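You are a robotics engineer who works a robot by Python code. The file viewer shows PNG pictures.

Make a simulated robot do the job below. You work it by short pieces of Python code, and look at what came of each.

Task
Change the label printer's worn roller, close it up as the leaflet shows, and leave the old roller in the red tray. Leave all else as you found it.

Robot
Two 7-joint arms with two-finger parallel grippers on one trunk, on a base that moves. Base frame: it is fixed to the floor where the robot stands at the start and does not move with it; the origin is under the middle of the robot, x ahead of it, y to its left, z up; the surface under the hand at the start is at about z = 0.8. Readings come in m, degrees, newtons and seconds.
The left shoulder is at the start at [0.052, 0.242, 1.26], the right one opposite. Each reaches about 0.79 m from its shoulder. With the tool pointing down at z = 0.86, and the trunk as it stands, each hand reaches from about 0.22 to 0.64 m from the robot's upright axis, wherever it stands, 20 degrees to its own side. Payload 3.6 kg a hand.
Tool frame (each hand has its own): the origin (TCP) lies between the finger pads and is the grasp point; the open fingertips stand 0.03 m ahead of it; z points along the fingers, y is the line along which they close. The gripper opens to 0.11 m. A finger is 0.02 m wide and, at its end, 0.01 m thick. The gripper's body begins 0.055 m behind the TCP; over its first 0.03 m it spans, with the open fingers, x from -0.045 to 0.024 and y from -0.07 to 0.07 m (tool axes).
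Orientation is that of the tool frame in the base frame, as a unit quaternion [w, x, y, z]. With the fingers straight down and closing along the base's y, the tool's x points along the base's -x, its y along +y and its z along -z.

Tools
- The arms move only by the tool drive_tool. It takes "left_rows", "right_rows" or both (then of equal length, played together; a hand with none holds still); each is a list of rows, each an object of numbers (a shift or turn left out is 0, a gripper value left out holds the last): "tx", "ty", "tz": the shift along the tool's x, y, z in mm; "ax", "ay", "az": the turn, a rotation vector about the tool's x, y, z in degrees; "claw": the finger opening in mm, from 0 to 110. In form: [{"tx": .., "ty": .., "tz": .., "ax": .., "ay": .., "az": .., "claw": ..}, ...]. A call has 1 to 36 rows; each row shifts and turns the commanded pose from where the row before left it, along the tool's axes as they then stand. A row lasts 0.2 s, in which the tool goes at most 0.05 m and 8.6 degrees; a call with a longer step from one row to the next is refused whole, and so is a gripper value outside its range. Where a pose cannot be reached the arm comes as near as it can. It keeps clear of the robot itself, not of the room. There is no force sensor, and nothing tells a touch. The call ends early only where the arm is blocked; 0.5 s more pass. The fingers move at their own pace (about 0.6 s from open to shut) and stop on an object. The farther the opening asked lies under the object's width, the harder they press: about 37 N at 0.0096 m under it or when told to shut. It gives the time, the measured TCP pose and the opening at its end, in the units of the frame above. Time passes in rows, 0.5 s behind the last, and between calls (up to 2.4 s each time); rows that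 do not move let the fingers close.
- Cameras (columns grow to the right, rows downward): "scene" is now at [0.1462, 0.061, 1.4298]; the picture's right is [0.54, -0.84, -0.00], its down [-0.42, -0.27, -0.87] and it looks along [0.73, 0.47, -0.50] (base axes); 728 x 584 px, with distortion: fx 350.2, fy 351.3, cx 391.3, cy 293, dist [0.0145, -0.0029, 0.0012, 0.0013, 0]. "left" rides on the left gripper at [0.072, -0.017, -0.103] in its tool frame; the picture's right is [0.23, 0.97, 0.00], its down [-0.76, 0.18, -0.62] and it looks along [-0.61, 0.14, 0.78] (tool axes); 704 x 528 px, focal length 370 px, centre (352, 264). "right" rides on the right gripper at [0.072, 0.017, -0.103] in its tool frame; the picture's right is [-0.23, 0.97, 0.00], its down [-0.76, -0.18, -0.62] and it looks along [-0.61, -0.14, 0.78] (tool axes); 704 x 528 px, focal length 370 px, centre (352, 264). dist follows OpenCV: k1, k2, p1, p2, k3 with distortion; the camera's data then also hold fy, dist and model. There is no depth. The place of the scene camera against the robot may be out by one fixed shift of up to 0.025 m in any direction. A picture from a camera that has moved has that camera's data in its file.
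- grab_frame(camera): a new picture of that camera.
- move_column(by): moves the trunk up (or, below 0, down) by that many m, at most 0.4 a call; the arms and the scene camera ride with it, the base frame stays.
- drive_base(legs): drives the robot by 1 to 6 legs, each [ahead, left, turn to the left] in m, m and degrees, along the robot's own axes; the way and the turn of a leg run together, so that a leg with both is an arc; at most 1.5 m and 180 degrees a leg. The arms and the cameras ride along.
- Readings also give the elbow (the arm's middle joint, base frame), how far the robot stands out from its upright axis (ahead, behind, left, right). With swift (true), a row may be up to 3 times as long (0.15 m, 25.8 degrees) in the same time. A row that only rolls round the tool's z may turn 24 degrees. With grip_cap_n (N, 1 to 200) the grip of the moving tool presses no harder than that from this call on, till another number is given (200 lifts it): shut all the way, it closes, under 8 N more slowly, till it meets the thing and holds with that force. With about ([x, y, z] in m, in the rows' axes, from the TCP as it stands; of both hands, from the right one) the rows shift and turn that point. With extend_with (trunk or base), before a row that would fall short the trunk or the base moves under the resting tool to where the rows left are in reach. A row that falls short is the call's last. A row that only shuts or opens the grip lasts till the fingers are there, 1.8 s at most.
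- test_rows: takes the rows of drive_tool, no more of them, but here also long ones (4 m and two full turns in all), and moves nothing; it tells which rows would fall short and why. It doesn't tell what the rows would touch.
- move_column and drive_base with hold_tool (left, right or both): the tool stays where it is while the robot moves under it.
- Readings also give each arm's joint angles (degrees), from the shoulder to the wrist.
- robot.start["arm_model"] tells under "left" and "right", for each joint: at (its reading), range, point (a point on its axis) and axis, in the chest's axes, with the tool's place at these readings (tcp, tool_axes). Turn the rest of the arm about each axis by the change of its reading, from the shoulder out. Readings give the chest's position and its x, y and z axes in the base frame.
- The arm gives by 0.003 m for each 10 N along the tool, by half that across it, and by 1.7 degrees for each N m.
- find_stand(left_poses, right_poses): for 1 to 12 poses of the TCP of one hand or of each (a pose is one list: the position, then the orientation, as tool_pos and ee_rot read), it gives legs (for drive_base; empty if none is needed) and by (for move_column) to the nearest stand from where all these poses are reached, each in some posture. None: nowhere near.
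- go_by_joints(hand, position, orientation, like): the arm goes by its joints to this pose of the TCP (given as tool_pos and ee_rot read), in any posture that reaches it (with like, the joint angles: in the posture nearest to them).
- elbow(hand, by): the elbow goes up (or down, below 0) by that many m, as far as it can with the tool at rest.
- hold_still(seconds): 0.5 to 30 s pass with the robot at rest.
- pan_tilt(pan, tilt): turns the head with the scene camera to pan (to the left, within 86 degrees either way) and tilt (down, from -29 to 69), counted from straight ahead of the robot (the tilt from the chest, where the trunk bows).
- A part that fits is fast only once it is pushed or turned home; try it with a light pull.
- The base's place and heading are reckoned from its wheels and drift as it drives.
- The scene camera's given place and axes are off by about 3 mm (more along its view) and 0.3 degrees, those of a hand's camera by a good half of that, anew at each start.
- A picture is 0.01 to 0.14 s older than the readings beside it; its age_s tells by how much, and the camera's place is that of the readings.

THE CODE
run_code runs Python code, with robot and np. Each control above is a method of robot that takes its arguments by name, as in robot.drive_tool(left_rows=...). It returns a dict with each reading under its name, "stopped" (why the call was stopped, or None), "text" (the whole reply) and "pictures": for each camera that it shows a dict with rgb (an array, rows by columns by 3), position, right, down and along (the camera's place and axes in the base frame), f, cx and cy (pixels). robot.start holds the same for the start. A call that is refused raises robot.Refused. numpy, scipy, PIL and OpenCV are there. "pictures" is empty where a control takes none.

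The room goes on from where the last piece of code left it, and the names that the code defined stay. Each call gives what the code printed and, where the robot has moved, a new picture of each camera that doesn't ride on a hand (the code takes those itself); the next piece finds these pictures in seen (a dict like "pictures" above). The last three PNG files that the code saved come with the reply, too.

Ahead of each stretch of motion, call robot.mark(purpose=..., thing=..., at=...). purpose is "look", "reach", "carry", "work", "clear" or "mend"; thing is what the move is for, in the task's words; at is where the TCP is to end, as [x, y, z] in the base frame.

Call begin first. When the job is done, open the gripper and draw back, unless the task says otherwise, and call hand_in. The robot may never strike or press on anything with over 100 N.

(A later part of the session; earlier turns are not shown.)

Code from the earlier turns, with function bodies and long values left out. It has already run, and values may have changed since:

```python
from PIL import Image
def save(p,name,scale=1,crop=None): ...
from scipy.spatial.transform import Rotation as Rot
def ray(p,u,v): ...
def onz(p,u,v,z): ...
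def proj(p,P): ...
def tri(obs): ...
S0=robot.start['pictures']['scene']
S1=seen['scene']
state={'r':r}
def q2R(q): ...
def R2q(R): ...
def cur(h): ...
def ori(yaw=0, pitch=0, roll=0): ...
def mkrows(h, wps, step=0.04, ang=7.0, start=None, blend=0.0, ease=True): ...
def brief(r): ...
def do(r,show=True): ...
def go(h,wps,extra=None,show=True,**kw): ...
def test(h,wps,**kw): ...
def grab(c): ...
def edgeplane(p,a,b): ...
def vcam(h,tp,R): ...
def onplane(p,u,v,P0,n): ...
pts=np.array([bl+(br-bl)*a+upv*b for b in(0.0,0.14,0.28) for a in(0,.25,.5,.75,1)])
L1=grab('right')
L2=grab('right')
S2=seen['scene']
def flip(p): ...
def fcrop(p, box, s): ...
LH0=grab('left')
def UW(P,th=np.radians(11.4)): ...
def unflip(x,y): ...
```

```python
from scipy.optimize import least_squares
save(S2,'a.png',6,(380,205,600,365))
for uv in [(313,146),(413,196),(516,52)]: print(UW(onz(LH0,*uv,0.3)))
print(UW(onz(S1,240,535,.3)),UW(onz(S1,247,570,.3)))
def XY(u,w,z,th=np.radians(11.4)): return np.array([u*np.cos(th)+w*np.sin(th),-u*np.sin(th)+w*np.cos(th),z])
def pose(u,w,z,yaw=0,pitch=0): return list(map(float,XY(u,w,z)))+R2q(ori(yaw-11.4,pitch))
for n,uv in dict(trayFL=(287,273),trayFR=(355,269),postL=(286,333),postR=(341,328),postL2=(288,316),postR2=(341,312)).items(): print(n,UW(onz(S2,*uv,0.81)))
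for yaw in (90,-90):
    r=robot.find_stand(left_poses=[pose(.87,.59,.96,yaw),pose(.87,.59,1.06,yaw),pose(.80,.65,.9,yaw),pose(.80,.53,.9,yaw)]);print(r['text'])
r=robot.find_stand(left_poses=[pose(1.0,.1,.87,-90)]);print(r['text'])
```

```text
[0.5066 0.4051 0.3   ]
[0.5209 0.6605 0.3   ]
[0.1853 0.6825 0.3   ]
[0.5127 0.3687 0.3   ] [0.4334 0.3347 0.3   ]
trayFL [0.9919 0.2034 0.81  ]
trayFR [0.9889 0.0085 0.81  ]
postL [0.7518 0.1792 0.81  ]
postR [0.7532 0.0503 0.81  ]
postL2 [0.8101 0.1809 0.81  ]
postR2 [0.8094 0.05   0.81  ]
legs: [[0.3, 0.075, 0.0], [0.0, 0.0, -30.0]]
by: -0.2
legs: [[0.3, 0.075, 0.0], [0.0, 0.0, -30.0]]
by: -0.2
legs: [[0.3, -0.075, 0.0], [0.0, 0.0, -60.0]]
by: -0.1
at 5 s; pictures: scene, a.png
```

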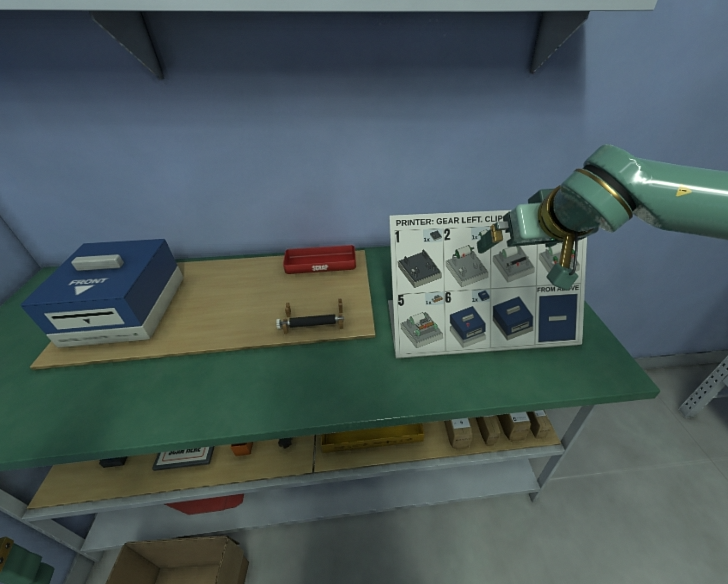

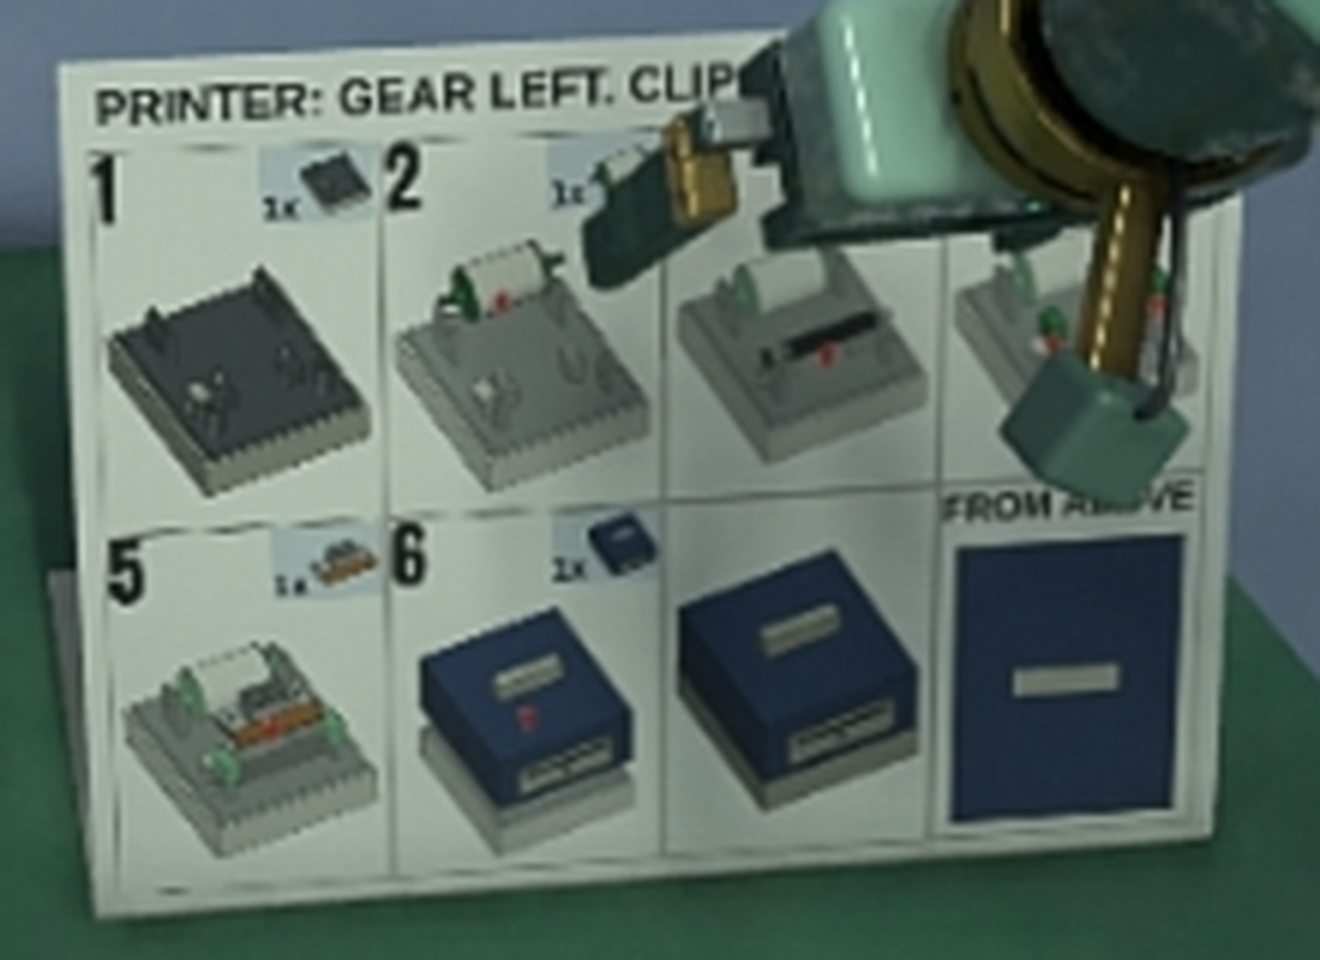

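```python
def sc(x,y,o=(380,205),s=6): return o[0]+x/s-0.5,o[1]+y/s-0.5
corr=[[sc(97,918),(498,671),None],[sc(60,65),None,(156,285)],[sc(663,498),(951,254),(791,652)],[sc(385,517),(717,289),None],[sc(940,483),(1173,216),(1085,585)],[sc(210,497),(560,286),None],[sc(491,492),(803,258),(595,673)],[sc(108,340),(458,156),(174,546)],[sc(766,812),(1074,507),None],[sc(751,632,(250,230)),(429,529),None],[sc(503,303),(791,97),(583,449)],[sc(957,547),(1197,267),(1132,660)]]
def shifted(p,d): return {**p,'position':np.array(p['position'])+d}
def res(d):
    out=[]
    for s,a,b in corr:
        o=[(shifted(S2,d),*s)]+([(L1,*unflip(*a))] if a else [])+([(L2,*unflip(*b))] if b else [])
        X,e=tri(o)
        out+=[proj(p,X)[0]-[u,v] for p,u,v in o]
    return np.ravel(out)
f=least_squares(res,np.zeros(3),x_scale=0.01);print(f.x,np.std(f.fun));SH=f.x
for s,a,b in corr:
    o=[(shifted(S2,SH),*s)]+([(L1,*unflip(*a))] if a else [])+([(L2,*unflip(*b))] if b else [])
    X,e=tri(o);print(X,UW(X))
```

```text
[-0.0032 -0.0071 -0.0157] 0.5872591972514681
[ 0.6083 -0.1989  0.8084] [ 0.6356 -0.0747  0.8084]
[ 0.7519 -0.2317  1.0666] [ 0.7829 -0.0785  1.0666]
[ 0.6314 -0.4168  0.9276] [ 0.7013 -0.2838  0.9276]
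[ 0.6548 -0.3203  0.9253] [ 0.7052 -0.1846  0.9253]
[ 0.61   -0.5149  0.9276] [ 0.6997 -0.3842  0.9276]
[ 0.6693 -0.2594  0.9385] [ 0.7074 -0.122   0.9385]
[ 0.6473 -0.3564  0.9339] [ 0.705  -0.2214  0.9339]
[ 0.705  -0.2337  0.9873] [ 0.7373 -0.0898  0.9873]
[ 0.5669 -0.4422  0.8255] [ 0.6432 -0.3214  0.8255]
[ 0.6863 -0.1745  0.8066] [ 0.7073 -0.0354  0.8066]
[ 0.6779 -0.3679  0.9916] [ 0.7373 -0.2267  0.9916]
[ 0.5969 -0.5192  0.9077] [ 0.6878 -0.391   0.9077]
at 5 s; pictures: none, as the robot has not moved
```

```python
robot.mark(purpose="look",thing="floor before the bench",at=[0.55,-0.39,1.10])
do(robot.pan_tilt(pan=10,tilt=66))
```

```text
t=6.5 stopped=None
 left: [0.3407, 0.3296, 0.9732] [-0.001, 0.0, 1.0, 0.0] w=0.1099 j=[33.5, 70.0, -40.9, 127.9, 106.6, -112.9, 86.0] el=[0.1324, 0.5272, 1.1627]
 right: [0.5505, -0.3899, 1.1001] [0.365, 0.07, 0.928, -0.028] w=0.1101 j=[94.9, 71.0, -94.1, 109.7, -146.3, 69.7, -140.5] el=[0.1816, -0.5257, 1.2601]
 base [-0.0017, -0.0028, -0.3] out [0.588, 0.271, 0.603, 0.594] chest [0.0322, -0.0004, 1.2633] trunk [-0.375, 0.388]
at 6 s; pictures: scene
```

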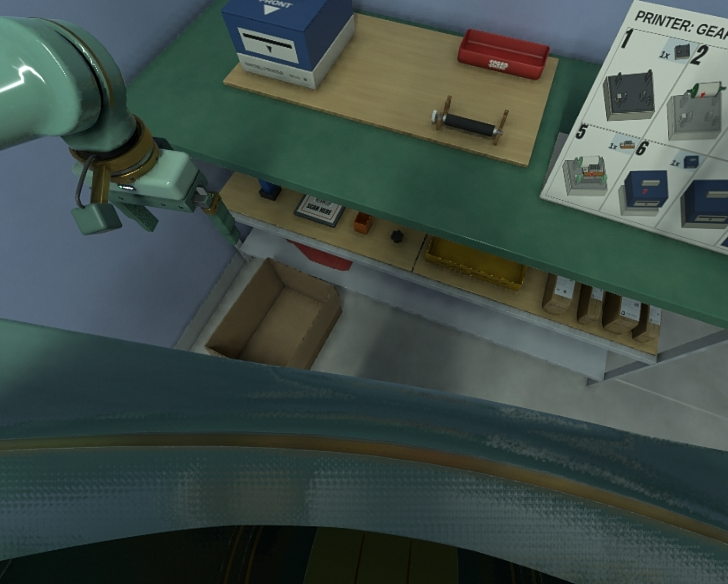

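```python
S3=seen['scene']
s0,s1,s2,s3=[shifted(p,SH) for p in (S0,S1,S2,S3)]
print({k:v for k,v in S3.items() if k!='rgb'})
for n,o in dict(boxFR=[(LH0,313,146),(s3,338,287),(s1,237,539)],boxFL=[(LH0,413,196),(s3,268,258),(s0,352,488)],boxNL=[(LH0,516,52),(s3,205,346),(s0,243,577)]).items():
    X,e=tri(o);print(n,UW(X),e)
print('box right', UW(onz(s3,309,369,.3)),UW(onz(s3,338,287,.3)),UW(onz(LH0,369,0,.3)),UW(onz(s3,342,311,0)),UW(onz(LH0,314,127,0)))
print('leg',UW(onz(s3,588,384,0)),UW(onz(s1,532,501,0)))
print('bench edge',[UW(onz(s1,*uv,.8)) for uv in[(0,463),(330,427),(660,392)]],[UW(onz(s3,*uv,.8)) for uv in[(200,162),(727,321)]])
print('mat',[UW(onz(s2,*uv,.8066)) for uv in[(29,366),(375,335),(365,250)]],[UW(onz(s3,*uv,.8066)) for uv in[(223,81),(528,162),(560,59)]])
print('printer',[UW(onz(s2,*uv,.8066)) for uv in[(56,346.5),(149,338.5),(183,277)]],[UW(onz(s3,*uv,.8066)) for uv in[(243,68),(315,89),(354,31)]])
save(S3,'a.png',2,(180,0,728,400))
```

```text
{'position': array([0.1196, 0.012 , 1.3722]), 'right': array([ 0.1727, -0.985 , -0.0001]), 'down': array([-0.9003, -0.1578, -0.4056]), 'along': array([ 0.3995,  0.0701, -0.9141]), 'f': 350.2, 'cx': 391.3, 'cy': 293.0, 'fy': 351.3, 'dist': array([ 0.0145, -0.0029,  0.0012,  0.0013,  0.    ]), 'model': 'radial', 'age_s': 0.031}
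boxFR [0.5484 0.4101 0.1741] [array([ 0.1, -3.1]), array([0.2, 1.1]), array([-1.1, -4.2])]
boxFL [0.557  0.6949 0.2081] [array([-0.1, -0.7]), array([ 0.9, -0.7]), array([-1.1, -0. ])]
boxNL [0.1795 0.7195 0.2123] [array([ 1.5, -1.9]), array([0.8, 0.5]), array([ 1.1, -2.1])]
box right [0.2276 0.3385 0.3   ] [0.5055 0.3716 0.3   ] [0.2278 0.4015 0.3   ] [0.5237 0.4076 0.    ] [0.5705 0.4056 0.    ]
leg [ 0.5954 -0.5806  0.    ] [ 0.5902 -0.5715  0.    ]
bench edge [array([0.4981, 0.6078, 0.8   ]), array([0.4964, 0.0632, 0.8   ]), array([ 0.4989, -0.5803,  0.8   ])] [array([0.475 , 0.5959, 0.8   ]), array([ 0.4989, -0.4184,  0.8   ])]
mat [array([0.7054, 0.6894, 0.8066]), array([ 0.7078, -0.0359,  0.8066]), array([ 1.0657, -0.0334,  0.8066])] [array([0.7   , 0.6791, 0.8066]), array([ 0.7151, -0.0374,  0.8066]), array([ 1.0622, -0.0374,  0.8066])]
printer [array([0.7564, 0.6667, 0.8066]), array([0.757 , 0.4737, 0.8066]), array([0.9874, 0.4751, 0.8066])] [array([0.7571, 0.6598, 0.8066]), array([0.7542, 0.4676, 0.8066]), array([0.9845, 0.4711, 0.8066])]
at 6 s; pictures: a.png
```

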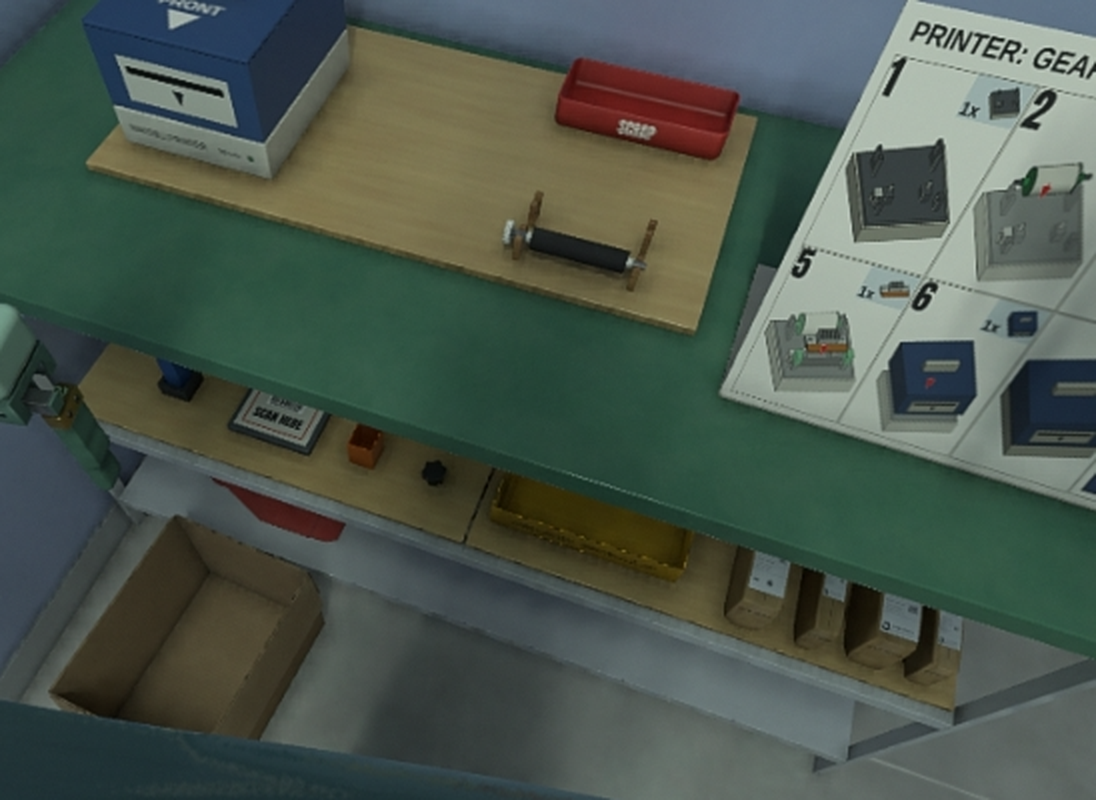

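```python
AM=robot.start['arm_model']
def fk(h,q,full=False):
    m=AM[h];R=np.eye(3);t=np.zeros(3);pts=[]
    for i in range(7):
        a=np.array(m['axis'][i]);a=a/np.linalg.norm(a);p=np.array(m['point'][i])
        pts.append(R@p+t)
        Ri=Rot.from_rotvec(a*np.radians(q[i]-m['at'][i])).as_matrix()
        t=R@(p-Ri@p)+t;R=R@Ri
    P=R@np.array(m['tcp'])+t;Rt=R@np.array(m['tool_axes']).T
    return (P,Rt,pts) if full else (P,Rt)
def chest(r): return np.array(r['chest position']),np.array(r['chest axes']).T
cp,cR=chest(state['r'])
for h in('left','right'):
    P,R=fk(h,state['r'][h+'_joint angles']);print(cp+cR@P,cur(h)[0],np.degrees((Rot.from_matrix(cR@R).inv()*cur(h)[1]).magnitude()))
def ik(h,P,R,cp,cR,q0,wq=2e-4):
    Pc=cR.T@(np.array(P)-cp);Rc=cR.T@R.as_matrix();rg=np.array(AM[h]['range'])
    def f(q):
        p,r=fk(h,q);return np.r_[(p-Pc)*10,Rot.from_matrix(r.T@Rc).as_rotvec()*2,wq*(q-q0)]
    s=least_squares(f,np.clip(q0,rg[:,0]+1,rg[:,1]-1),bounds=(rg[:,0],rg[:,1]),x_scale=30)
    return s.x,np.linalg.norm(s.fun[:3])*100,np.degrees(np.linalg.norm(s.fun[3:6])/2)
def standchest(u,w,phi,dz=0,dx=0):
    Rz=Rot.from_euler('z',phi-11.4,degrees=True).as_matrix()
    return XY(u,w,0)+Rz@np.array([0.033+dx,0,1.26+dz]),Rz@np.array(robot.start['chest axes']).T
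q0=np.array(state['r']['left_joint angles'])
for phi in(-15,-30):
  c=standchest(0.24,0.09,phi,-0.1,0.02)
  for yaw in(-90,90):
    q=q0.copy()
    for y in np.linspace(phi,yaw,4): q,_,_=ik('left',XY(.75,.5,1.0),ori(y-11.4),*c,q)
    print('phi',phi,'yaw',yaw)
    for n,t in dict(handle=(.87,.57,.95),up=(.87,.57,1.06),clipL=(.80,.63,.90),set=(.92,.35,.91),park=(.65,.5,.83),new=(.745,.11,.84),tray=(1.02,.1,.86)).items():
        q,e,a=ik('left',XY(*t),ori(yaw-11.4),*c,q);print('  ',n,np.round(q),round(e,1),round(a,1))
```

```text
[0.3403 0.3282 0.9749] [0.3407 0.3296 0.9732] 0.18224077850252907
[ 0.5508 -0.3901  1.0997] [ 0.5505 -0.3899  1.1001] 0.12486374329117905
phi -15 yaw -90
   handle [  66.   63.  -39.   52.  108. -125.  -50.] 0.0 0.0
   up [  86.   62.  -46.   48.  121. -148.  -36.] 0.0 0.0
   clipL [  56.   81.  -55.   63.  118. -101.  -63.] 0.0 0.0
   set [  77.   46.  -66.   58.  111. -113.  -28.] 0.0 0.0
   park [ 64. 100. -92. 116.  99. -70. -37.] 0.0 0.0
   new [ 84.  34. -99.  98. 106. -91.  18.] 0.0 0.0
   tray [ 84.   3. -83.  11. 103. -82. -43.] 47.0 11.9
phi -15 yaw 90
   handle [  65.   62.  -38.   52.  108. -126.  130.] 0.0 0.0
   up [  86.   62.  -45.   48.  121. -148.  144.] 0.0 0.0
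   clipL [  55.   81.  -54.   63.  118. -101.  117.] 0.0 0.0
   set [  76.   46.  -65.   58.  110. -113.  152.] 0.0 0.0
   park [ 64. 100. -91. 116.  99. -70. 143.] 0.0 0.0
   new [ 116.   15. -147.   96.  130.  -47.  172.] 3.3 2.4
   tray [  88.    2. -124.   11.  143.  -77.  134.] 47.0 11.9
phi -30 yaw -90
   handle [ -39.   83.   49.   63.  120. -112.  -55.] 0.0 0.0
   up [ -32.   88.   60.   60.  131. -140.  -40.] 0.0 0.0
   clipL [ -30.   65.   57.   68.  106. -123.  -60.] 0.0 0.0
   set [  36.   53.   -1.   76.  106. -145.  -13.] 0.0 0.0
   park [ -24.   22.   63.  119.  112. -160.  -26.] 0.0 0.0
   new [  26.   32.  -21.  113.  113. -161.   45.] 0.0 0.0
   tray [ 81.  18. -46.  11.  77. -96. -41.] 13.5 3.6
phi -30 yaw 90
   handle [ -66.   85.   70.   63.  123. -107.  122.] 0.0 0.0
   up [ -56.   88.   83.   60.  131. -139.  139.] 0.0 0.0
   clipL [ -50.   69.   61.   68.  113. -109.  116.] 0.0 0.0
   set [-66. 106.  53.  77. 125. -87. 145.] 0.0 0.0
   park [-66.  44.  58. 119.  98. -97. 137.] 0.0 0.0
   new [-55. 147.  18. 110. 123. -36. 172.] 8.4 5.4
   tray [-66. 147.  25.  63. 149. -51. 139.] 56.0 11.4
at 6 s; pictures: none, as the robot has not moved
```

```python
tp=[0.33,0.47,1.10];R=ori(-62)
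circ=np.array([[0.28*np.cos(a),0.28*np.sin(a),0.15] for a in np.radians(np.arange(-45,181,45))])
print(np.round(proj(vcam('left',tp,R),circ)))
robot.mark(purpose="reach",thing="printer cover",at=tp)
go('left',[(tp,R,70)])
H=grab('left');save(H,'a.png',2)
```

```text
[[176. 174.]
 [233. 143.]
 [244.  65.]
 [186. -31.]
 [ 81. -73.]
 [ 15. -16.]]
t=8.9 stopped=None
 left: [0.3278, 0.4689, 1.1007] [0.002, 0.515, 0.857, -0.001] w=0.07 j=[35.8, 100.6, -31.7, 118.0, 130.1, -102.8, -7.8] el=[0.0505, 0.5506, 1.3121]
 right: [0.5503, -0.3899, 1.1001] [0.365, 0.07, 0.928, -0.028] w=0.1101 j=[94.9, 71.0, -94.1, 109.7, -146.3, 69.7, -140.5] el=[0.1816, -0.5257, 1.2601]
 base [-0.0017, -0.0028, -0.3] out [0.587, 0.271, 0.618, 0.594] chest [0.0321, -0.0004, 1.2633] trunk [-0.375, 0.388]
at 9 s; pictures: scene, a.png
```

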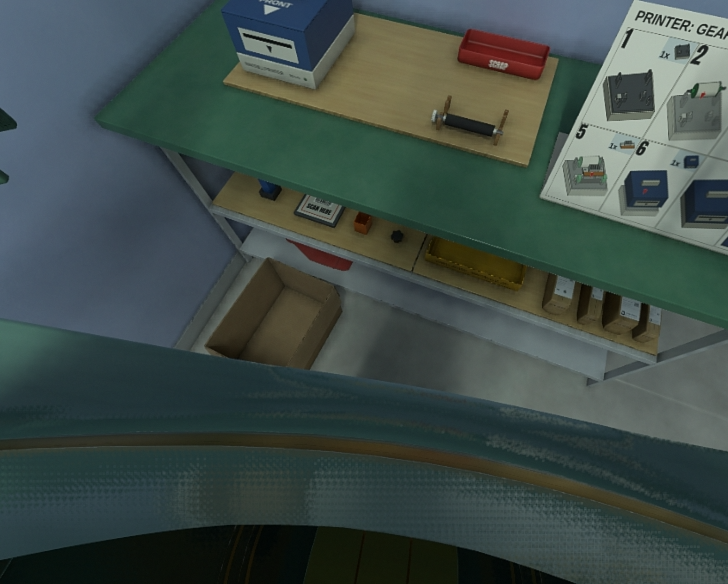

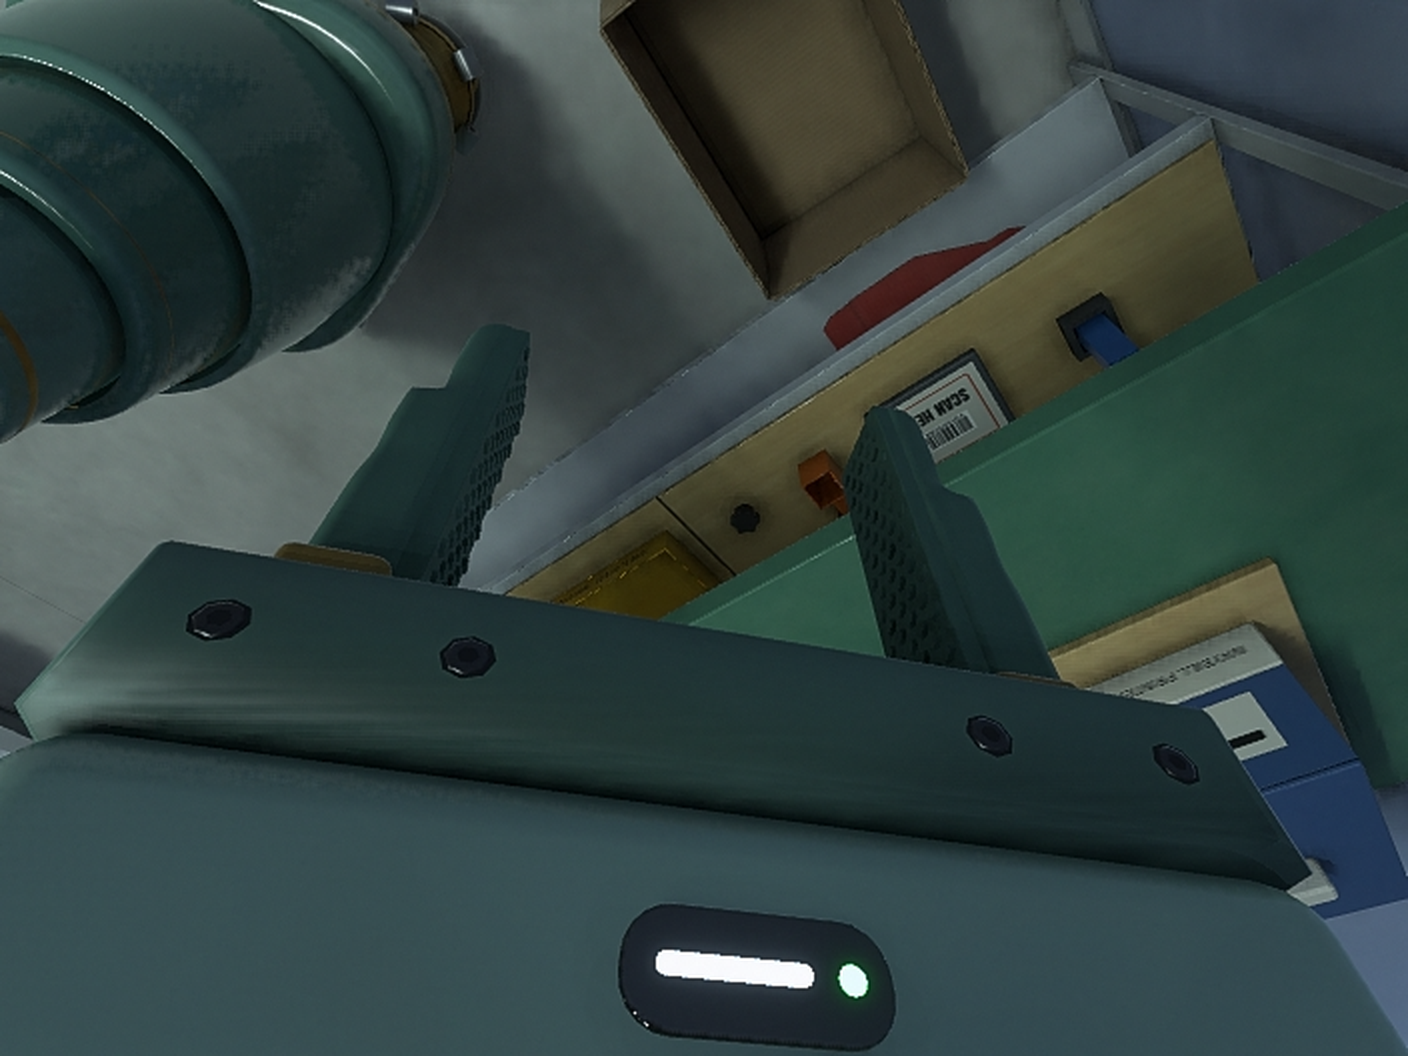

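```python
for uv in [(240,45),(236,62),(205,4)]:
    for z in(0.05,0.12): P=onz(H,*uv,z);print(uv,P,np.hypot(*P[:2]))
for uv in [(228,80),(215,118),(185,155),(160,174),(120,185),(100,196),(50,211),(0,220)]:
    print(uv,[onplane(H,*uv,np.array([0,y,0]),np.array([0,1.,0])) for y in(0.1,0,-0.1)])
print('box',UW(onz(H,300,15,.2)),UW(onz(H,385,149,.2)),UW(onz(H,483,87,.2)))
print(tri([(H,385,149),(s3,338,287),(LH0,313,146)]),UW(tri([(H,606,58),(s3,212,205)])[0]))
print(UW(tri([(H,637,280),(s2,29,366)])[0]))
```

```text
(240, 45) [0.1597 0.1985 0.05  ] 0.2547705196477856
(240, 45) [0.167  0.2183 0.12  ] 0.2748637024499144
(236, 62) [0.1726 0.155  0.05  ] 0.23197987310697307
(236, 62) [0.1791 0.1775 0.12  ] 0.2521203187243072
(205, 4) [0.0452 0.2195 0.05  ] 0.2241518577646141
(205, 4) [0.0594 0.2381 0.12  ] 0.2454185497421062
(228, 80) [array([0.179 , 0.1   , 0.0518]), array([ 0.1555,  0.    , -0.2189]), array([ 0.1319, -0.1   , -0.4896])]
(215, 118) [array([0.2192, 0.1   , 0.3058]), array([0.2051, 0.    , 0.0947]), array([ 0.191 , -0.1   , -0.1164])]
(185, 155) [array([0.2236, 0.1   , 0.519 ]), array([0.2105, 0.    , 0.3579]), array([ 0.1975, -0.1   ,  0.1968])]
(160, 174) [array([0.2143, 0.1   , 0.6155]), array([0.199 , 0.    , 0.4771]), array([ 0.1837, -0.1   ,  0.3386])]
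(120, 185) [array([0.1848, 0.1   , 0.6947]), array([0.1627, 0.    , 0.5749]), array([ 0.1405, -0.1   ,  0.455 ])]
(100, 196) [array([0.1777, 0.1   , 0.7378]), array([0.1538, 0.    , 0.628 ]), array([ 0.13  , -0.1   ,  0.5183])]
(50, 211) [array([0.1529, 0.1   , 0.8065]), array([0.1232, 0.    , 0.7128]), array([ 0.0935, -0.1   ,  0.6192])]
(0, 220) [array([0.1286, 0.1   , 0.8529]), array([0.0933, 0.    , 0.7701]), array([ 0.0579, -0.1   ,  0.6873])]
box [0.1665 0.4235 0.2   ] [0.5411 0.4009 0.2   ] [0.558  0.6871 0.2   ]
(array([0.6101, 0.2901, 0.2065]), [array([ 1.3, -0. ]), array([-0.7, -0.4]), array([-1.9, -1.9])]) [0.6012 0.8892 0.3638]
[0.6987 0.6828 0.8086]
at 9 s; pictures: none, as the robot has not moved
```

```python
c=standchest(0.255,0.09,-30)
q=np.array(state['r']['left_joint angles'])
for n,t in dict(pre=(.85,.56,1.06),handle=(.87,.57,.95),clipL=(.80,.63,.89),clipR=(.80,.50,.89),set=(.92,.35,.91),park=(.65,.5,.83),new=(.745,.11,.84),tray=(1.02,.1,.86)).items():
    q,e,a=ik('left',XY(*t),ori(-101.4),*c,q);print('  ',n,np.round(q),round(e,1),round(a,1))
```

```text
pre [ 40. 102. -52.  73. 132. -92. -59.] 0.0 0.0
   handle [ 36.  89. -56.  59. 126. -81. -70.] 0.0 0.0
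   clipL [ 26.  94. -73.  59. 142. -58. -92.] 0.0 0.0
   clipR [ 28.  96. -66.  87. 115. -56. -57.] 0.0 0.0
   set [ 57.  68. -66.  68. 108. -89. -36.] 0.0 0.0
   park [  42.  102. -104.  108.   81.  -28.  -39.] 0.0 0.0
   new [  72.   50. -103.  101.   89.  -75.   19.] 0.0 0.0
   tray [ 74.  18. -80.  11. 103. -75. -46.] 31.3 7.6
at 9 s; pictures: none, as the robot has not moved
```

```python
b=np.array(state['r']['robot x, y, heading']);d=XY(0.255,0.09,0)[:2]-b[:2]
th=np.radians(-41.4);a=d@[np.cos(th),np.sin(th)];l=d@[-np.sin(th),np.cos(th)]
endp=XY(0.255,0.09,0)+Rot.from_euler('z',-41.1,degrees=True).apply(cur('left')[0])
print(a,l,UW(endp))
robot.mark(purpose="reach",thing="printer cover",at=list(map(float,endp)))
do(robot.drive_base(legs=[[0,0,-41.4-b[2]],[float(a),float(l),0]]))
do(robot.pan_tilt(pan=50,tilt=42),False)
```

```text
0.17525999356049743 0.20866682750661497 [0.7721 0.3349 1.1007]
t=13.6 stopped=None
 left: [0.8167, 0.187, 1.1013] [0.001, 0.779, 0.627, -0.001] w=0.07 j=[35.8, 100.6, -31.7, 118.1, 130.0, -102.8, -7.6] el=[0.6595, 0.4335, 1.3138]
 right: [0.4286, -0.6087, 1.0997] [0.333, 0.386, 0.847, -0.151] w=0.1101 j=[94.9, 71.0, -94.1, 109.7, -146.3, 69.7, -140.5] el=[0.0572, -0.4767, 1.2595]
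 base [0.264, 0.0442, -40.3] out [0.588, 0.301, 0.619, 0.593] chest [0.2869, 0.0222, 1.264] trunk [-0.377, 0.386]
at 15 s; pictures: scene
```

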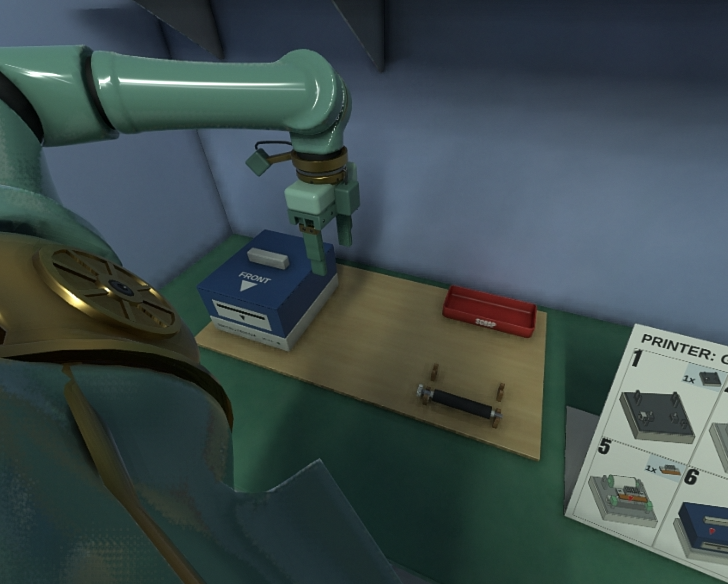

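```python
S4=seen['scene']
def shf(p): 
    return shifted(p,Rot.from_euler('z',state['r']['robot x, y, heading'][2],degrees=True).apply(SH))
s4=shf(S4)
H1=grab('left');save(H1,'a.png',2)
save(S4,'b.png',6,(185,215,355,365))
for n,o in dict(br1=[(s4,223,62),(s0,453,151)],br2=[(s4,383,72),(s0,577,166),(s1,162,78)]).items():
    X,e=tri(o);print(n,UW(X),e)
U=XY(1,0,0);W=XY(0,1,0)
for n,(p,uv) in dict(a=(s0,(375,106)),b=(s0,(375,100))).items():
    for u in(.85,.9,.95): print(n,UW(onplane(p,*uv,XY(u,0,0),U)))
print(UW(onplane(s0,557,117,XY(0,.36,0),W)),UW(onplane(s1,88,10,XY(0,.36,0),W)))
print('mat',[UW(onz(s4,*uv,.8066)) for uv in[(196,342),(540,458),(547,311)]])
print('printer',[UW(onz(s4,*uv,.8066)) for uv in[(214,329),(288,352),(338,287)]])
```

```text
br1 [1.0311 0.7086 1.2652] [array([-0.1, -0.2]), array([0. , 0.1])]
br2 [1.0492 0.3707 1.2652] [array([1.7, 1. ]), array([ 0.2, -1.3]), array([-1.2,  0.9])]
a [0.85   0.8413 1.3812]
a [0.9    0.8941 1.3789]
a [0.95   0.9469 1.3766]
b [0.85   0.8409 1.395 ]
b [0.9    0.8936 1.3936]
b [0.95   0.9463 1.3923]
[0.8435 0.36   1.3735] [0.8678 0.36   1.3795]
mat [array([0.6909, 0.6726, 0.8066]), array([ 0.7012, -0.036 ,  0.8066]), array([ 1.0615, -0.0301,  0.8066])]
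printer [array([0.7346, 0.663 , 0.8066]), array([0.7384, 0.4717, 0.8066]), array([0.9613, 0.4698, 0.8066])]
at 15 s; pictures: a.png, b.png
```

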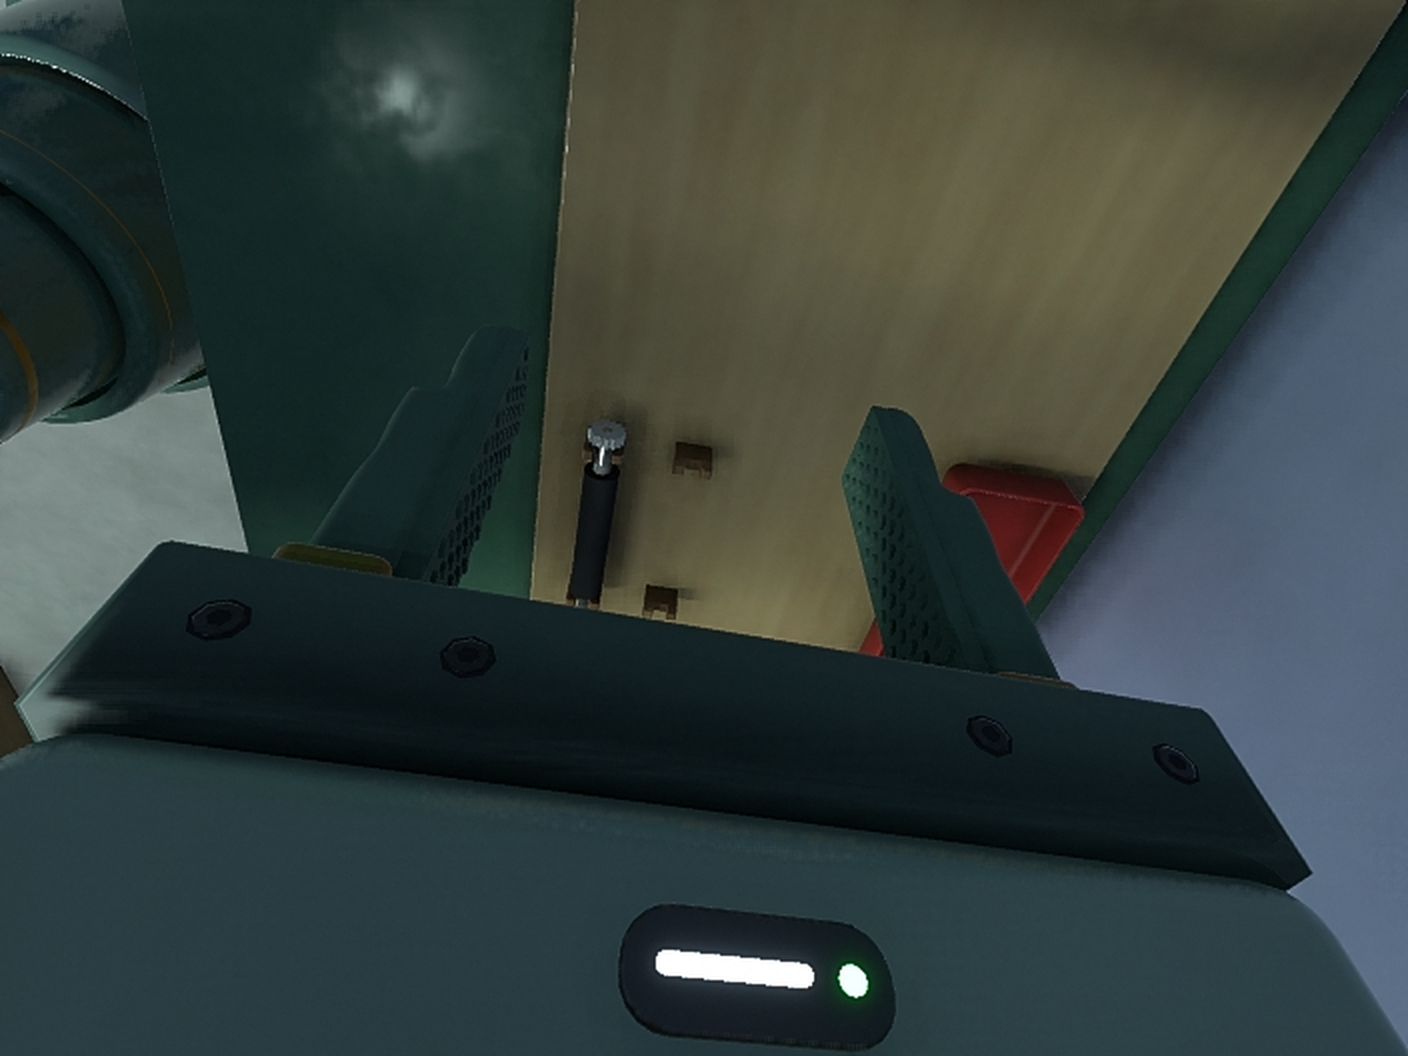

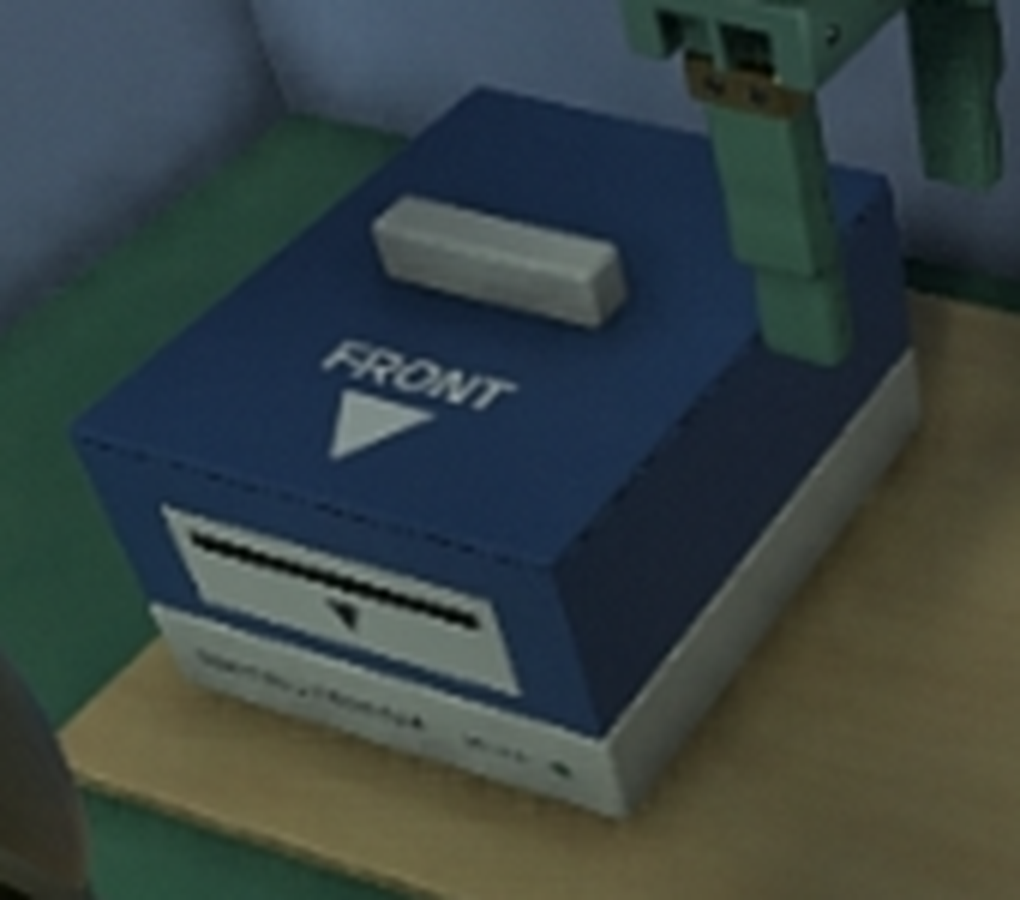

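```python
A=lambda x,y:(s4,*sc(x,y,(185,215),6));B=lambda x,y:(s1,*sc(x,y,(10,220),4));C=lambda x,y:(s0,*sc(x,y,(370,250),4))
for n,o in dict(hFL=[A(372,224),B(243,168),C(265,116)],hBL=[A(405,196),B(263,143),C(283,105)],hBR=[A(617,243),B(435,135),C(388,148)],hFR=[A(590,277),B(418,157),C(371,160)],
  cFL=[A(70,432),B(42,336),C(116,180)],cFR=[A(552,565),B(455,308),C(343,280)],cBR=[A(890,177),B(617,72),C(524,150)],cBL=[A(478,87),B(293,92),C(308,72)],
  mFR=[A(603,738),B(527,423),C(331,385)],mFL=[A(149,604),B(143,455),C(112,274)],bFR=[A(622,820),B(556,474),C(326,434)]).items():
    X,e=tri(o);print(n,UW(X),e)
print('mat edge by hand cam',[UW(onz(H1,x/2,y/2,.8066)) for x,y in[(577,5),(533,590)]],[UW(onz(H1,x/2,y/2,.8066)) for x,y in[(1400,5),(1095,480)]])
```

```text
hFL [0.8246 0.5854 0.9755] [array([1.3, 0.5]), array([-1.9,  1.1]), array([ 0.5, -0.8])]
hBL [0.835  0.5778 0.9827] [array([1.2, 0.2]), array([-2. ,  1.4]), array([ 0.8, -0.8])]
hBR [0.8435 0.5    0.9767] [array([1.4, 0.6]), array([-1.4,  1.1]), array([ 0.3, -1.1])]
hFR [0.8283 0.5023 0.973 ] [array([1. , 0.4]), array([-0.9,  1.2]), array([ 0.4, -1.1])]
cFL [0.7181 0.6239 0.9561] [array([1.4, 0.7]), array([-1.8,  2. ]), array([ 0.7, -1.5])]
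cFR [0.7259 0.4503 0.9521] [array([1.8, 0.5]), array([-1.9,  0.7]), array([ 0.2, -0.6])]
cBR [0.9413 0.4526 0.9538] [array([1.1, 0.1]), array([-1.2,  1. ]), array([ 0.4, -0.7])]
cBL [0.935  0.6287 0.9561] [array([1.1, 0.3]), array([-1.6,  1. ]), array([ 0.5, -0.7])]
mFR [0.7257 0.4509 0.8741] [array([1.6, 0.3]), array([-1.7,  0.6]), array([ 0.1, -0.5])]
mFL [0.7189 0.6276 0.8777] [array([1.3, 0.3]), array([-2. ,  1.4]), array([ 0.6, -0.8])]
bFR [0.7187 0.4467 0.8425] [array([1.5, 0.3]), array([-1.4,  0.6]), array([ 0. , -0.5])]
mat edge by hand cam [array([0.6984, 0.3819, 0.8066]), array([0.705 , 0.0213, 0.8066])] [array([1.0514, 0.459 , 0.8066]), array([1.0569, 0.2   , 0.8066])]
at 15 s; pictures: none, as the robot has not moved
```

```python
tp=XY(0.84,0.575,1.05)
robot.mark(purpose="reach",thing="printer cover",at=list(map(float,tp)))
go('left',[(tp,ori(-100.4),60)])
H2=grab('left');save(H2,'a.png',2,(0,0,704,360))
```

```text
t=17.1 stopped=None
 left: [0.9349, 0.3979, 1.0477] [0.001, 0.769, 0.639, -0.003] w=0.0601 j=[40.8, 100.8, -53.8, 72.1, 131.4, -91.0, -60.5] el=[0.6551, 0.4348, 1.3001]
 right: [0.428, -0.6109, 1.099] [0.333, 0.386, 0.847, -0.151] w=0.1101 j=[94.9, 71.0, -94.1, 109.7, -146.3, 69.7, -140.5] el=[0.0569, -0.4749, 1.2599]
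 base [0.2637, 0.0442, -40.3] out [0.587, 0.301, 0.787, 0.594] chest [0.2855, 0.0235, 1.2618] trunk [-0.377, 0.386]
at 17 s; pictures: scene, a.png
```

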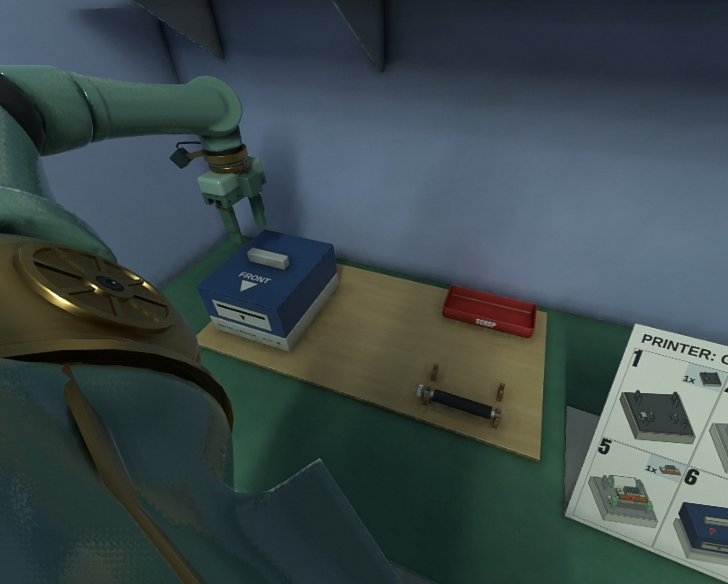

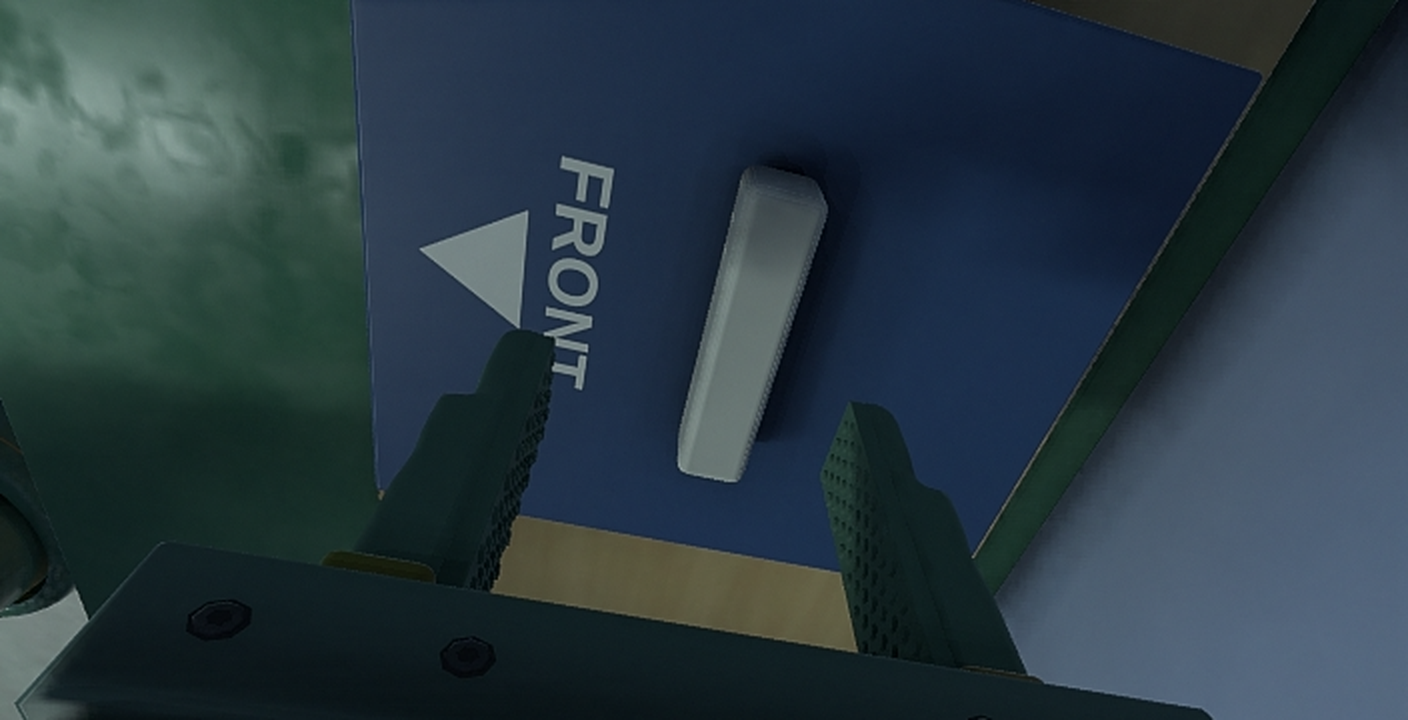

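```python
S5=seen['scene']
def hp(x,y,s=2,o=(0,0)): return o[0]+x/s-0.5,o[1]+y/s-0.5
A=lambda x,y:(s4,*sc(x,y,(185,215),6))
for n,o in dict(tip=[A(330,461),(H2,*hp(420,249))],tl=[A(346,392),(H2,*hp(528,210))],tr=[A(437,412),(H2,*hp(520,328))],cBL=[A(478,87),(H2,*hp(1262,74))],cFR=[A(552,565),(H2,*hp(377,492))],hFR=[A(590,277),(H2,*hp(679,470))],hBR=[A(617,243),(H2,*hp(741,481))],hBL=[A(405,196),(H2,*hp(826,205))],hFL=[A(372,224),(H2,*hp(741,188))]).items():
    X,e=tri(o);print(n,UW(X),e)
save(S4,'a.png',7,(400,275,560,440));save(H1,'b.png',6,(260,190,400,320))
```

```text
tip [0.7548 0.5605 0.9365] [array([ 1.3, -0.5]), array([-3.6, -3.6])]
tl [0.7844 0.5785 0.937 ] [array([ 0.9, -0.4]), array([-2.5, -2.8])]
tr [0.7859 0.5432 0.9376] [array([ 0.6, -0.3]), array([-1.6, -1.7])]
cBL [0.9591 0.6543 0.9378] [array([ 0.1, -0.1]), array([-0.6, -0.7])]
cFR [0.7406 0.4668 0.9351] [array([ 0.8, -0.5]), array([-1.9, -1.7])]
hFR [0.8429 0.5179 0.9596] [array([-0.1,  0. ]), array([0.1, 0.1])]
hBR [0.8624 0.5194 0.9605] [array([ 0.1, -0.1]), array([-0.2, -0.3])]
hBL [0.8592 0.6049 0.9618] [array([ 0.4, -0.3]), array([-1.4, -1.9])]
hFL [0.8386 0.6034 0.963 ] [array([ 0.1, -0.1]), array([-0.5, -0.6])]
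at 17 s; pictures: a.png, b.png
```

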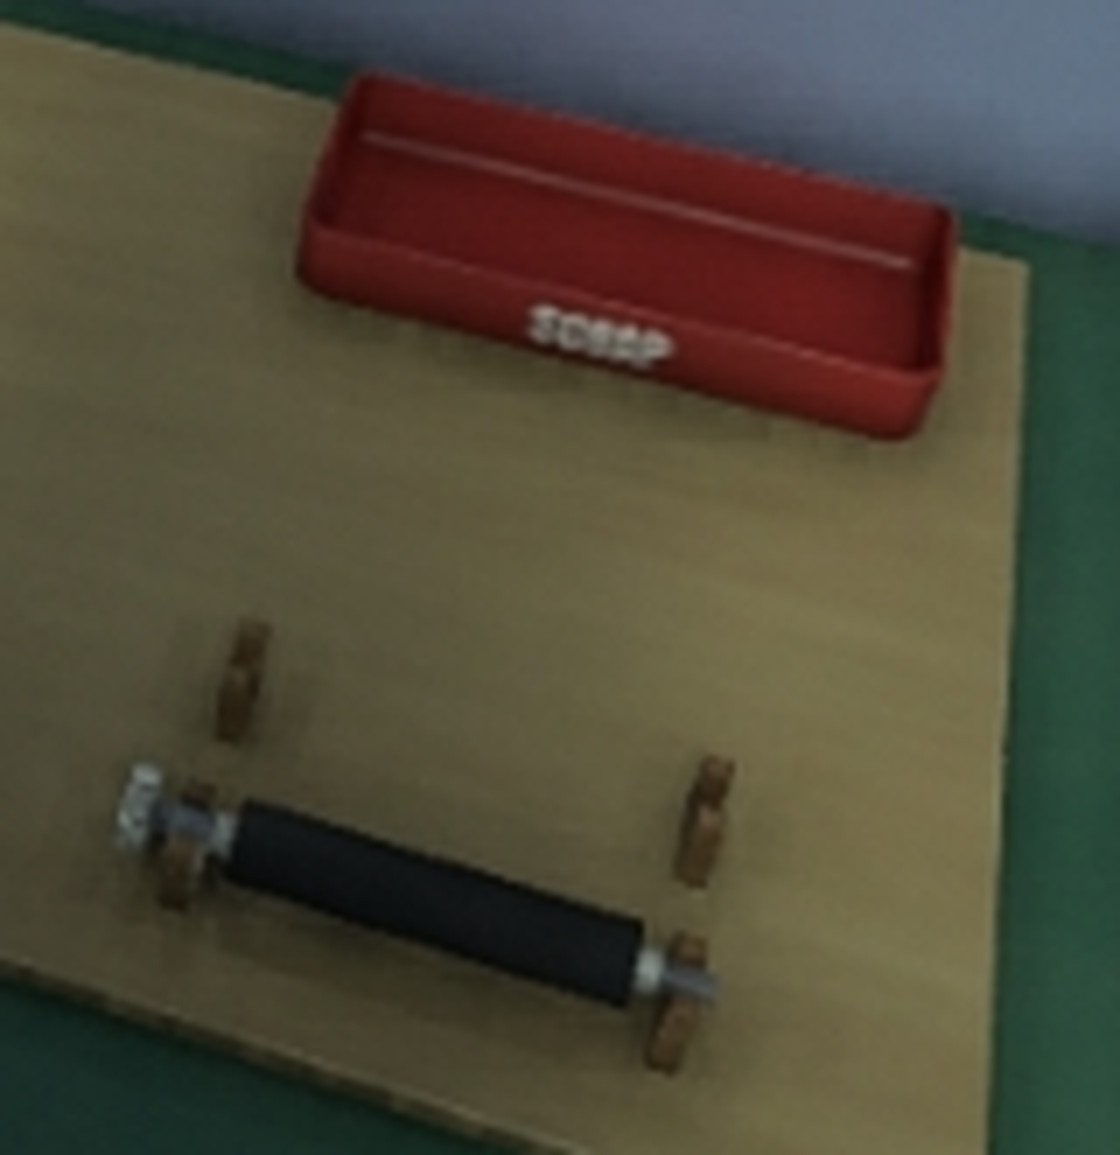

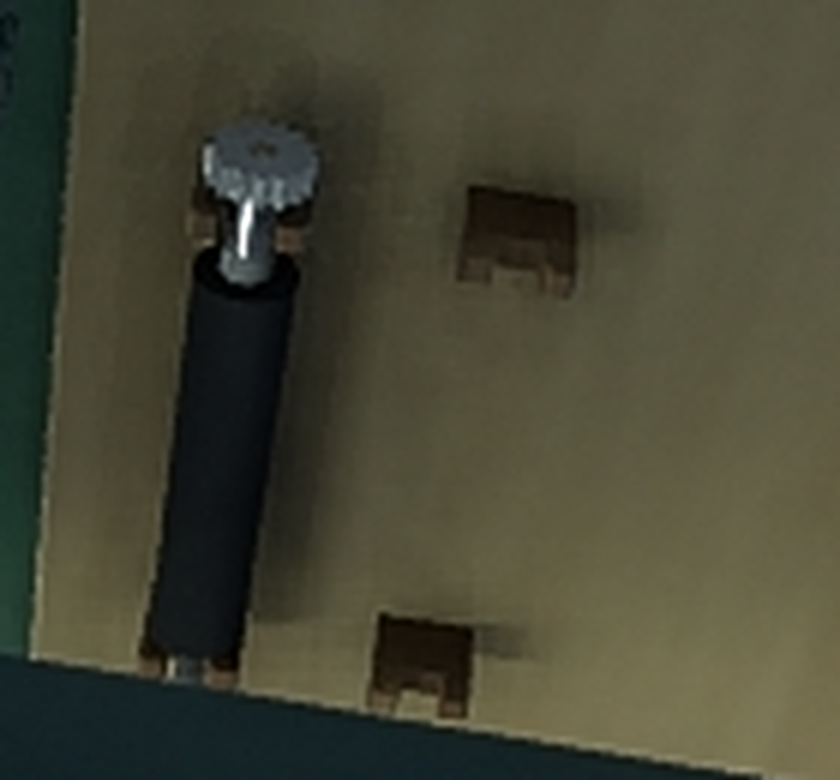

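```python
def ang(p,a,b,z):
    P=onz(p,*a,z);Q=onz(p,*b,z);d=Q-P;return np.degrees(np.arctan2(d[1],d[0])),UW(P),UW(Q)
print(ang(H2,hp(377,492),hp(351,2),.937));print(ang(H2,hp(975,555),hp(1258,82),.937));print(ang(H2,hp(515,516),hp(838,572),.937));print(ang(H2,hp(1035,2),hp(1255,70),.937))
tp=XY(0.851,0.561,1.003)
robot.mark(purpose="reach",thing="printer cover",at=list(map(float,XY(0.851,0.561,0.972))))
go('left',[(tp,ori(-100.4),50)])
H3=grab('left');save(H3,'a.png',2,(0,0,704,360))
```

```text
(np.float64(79.35120373961885), array([0.7426, 0.4671, 0.937 ]), array([0.7407, 0.6145, 0.937 ]))
(np.float64(79.98550520604812), array([0.9643, 0.4919, 0.937 ]), array([0.9604, 0.6524, 0.937 ]))
(np.float64(-10.129385008502165), array([0.7916, 0.4681, 0.937 ]), array([0.9165, 0.4709, 0.937 ]))
(np.float64(-10.686748487475073), array([0.8979, 0.6537, 0.937 ]), array([0.9579, 0.6544, 0.937 ]))
t=18.0 stopped=None
 left: [0.9454, 0.3813, 1.0045] [-0.001, 0.766, 0.643, 0.003] w=0.0499 j=[39.3, 95.2, -54.5, 70.2, 125.9, -86.1, -59.7] el=[0.6678, 0.4261, 1.2762]
 right: [0.428, -0.6108, 1.0991] [0.333, 0.386, 0.847, -0.151] w=0.1101 j=[94.9, 71.0, -94.1, 109.7, -146.3, 69.7, -140.5] el=[0.0569, -0.4749, 1.2599]
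 base [0.2637, 0.0442, -40.3] out [0.587, 0.301, 0.779, 0.594] chest [0.2855, 0.0235, 1.2618] trunk [-0.377, 0.386]
at 18 s; pictures: scene, a.png
```

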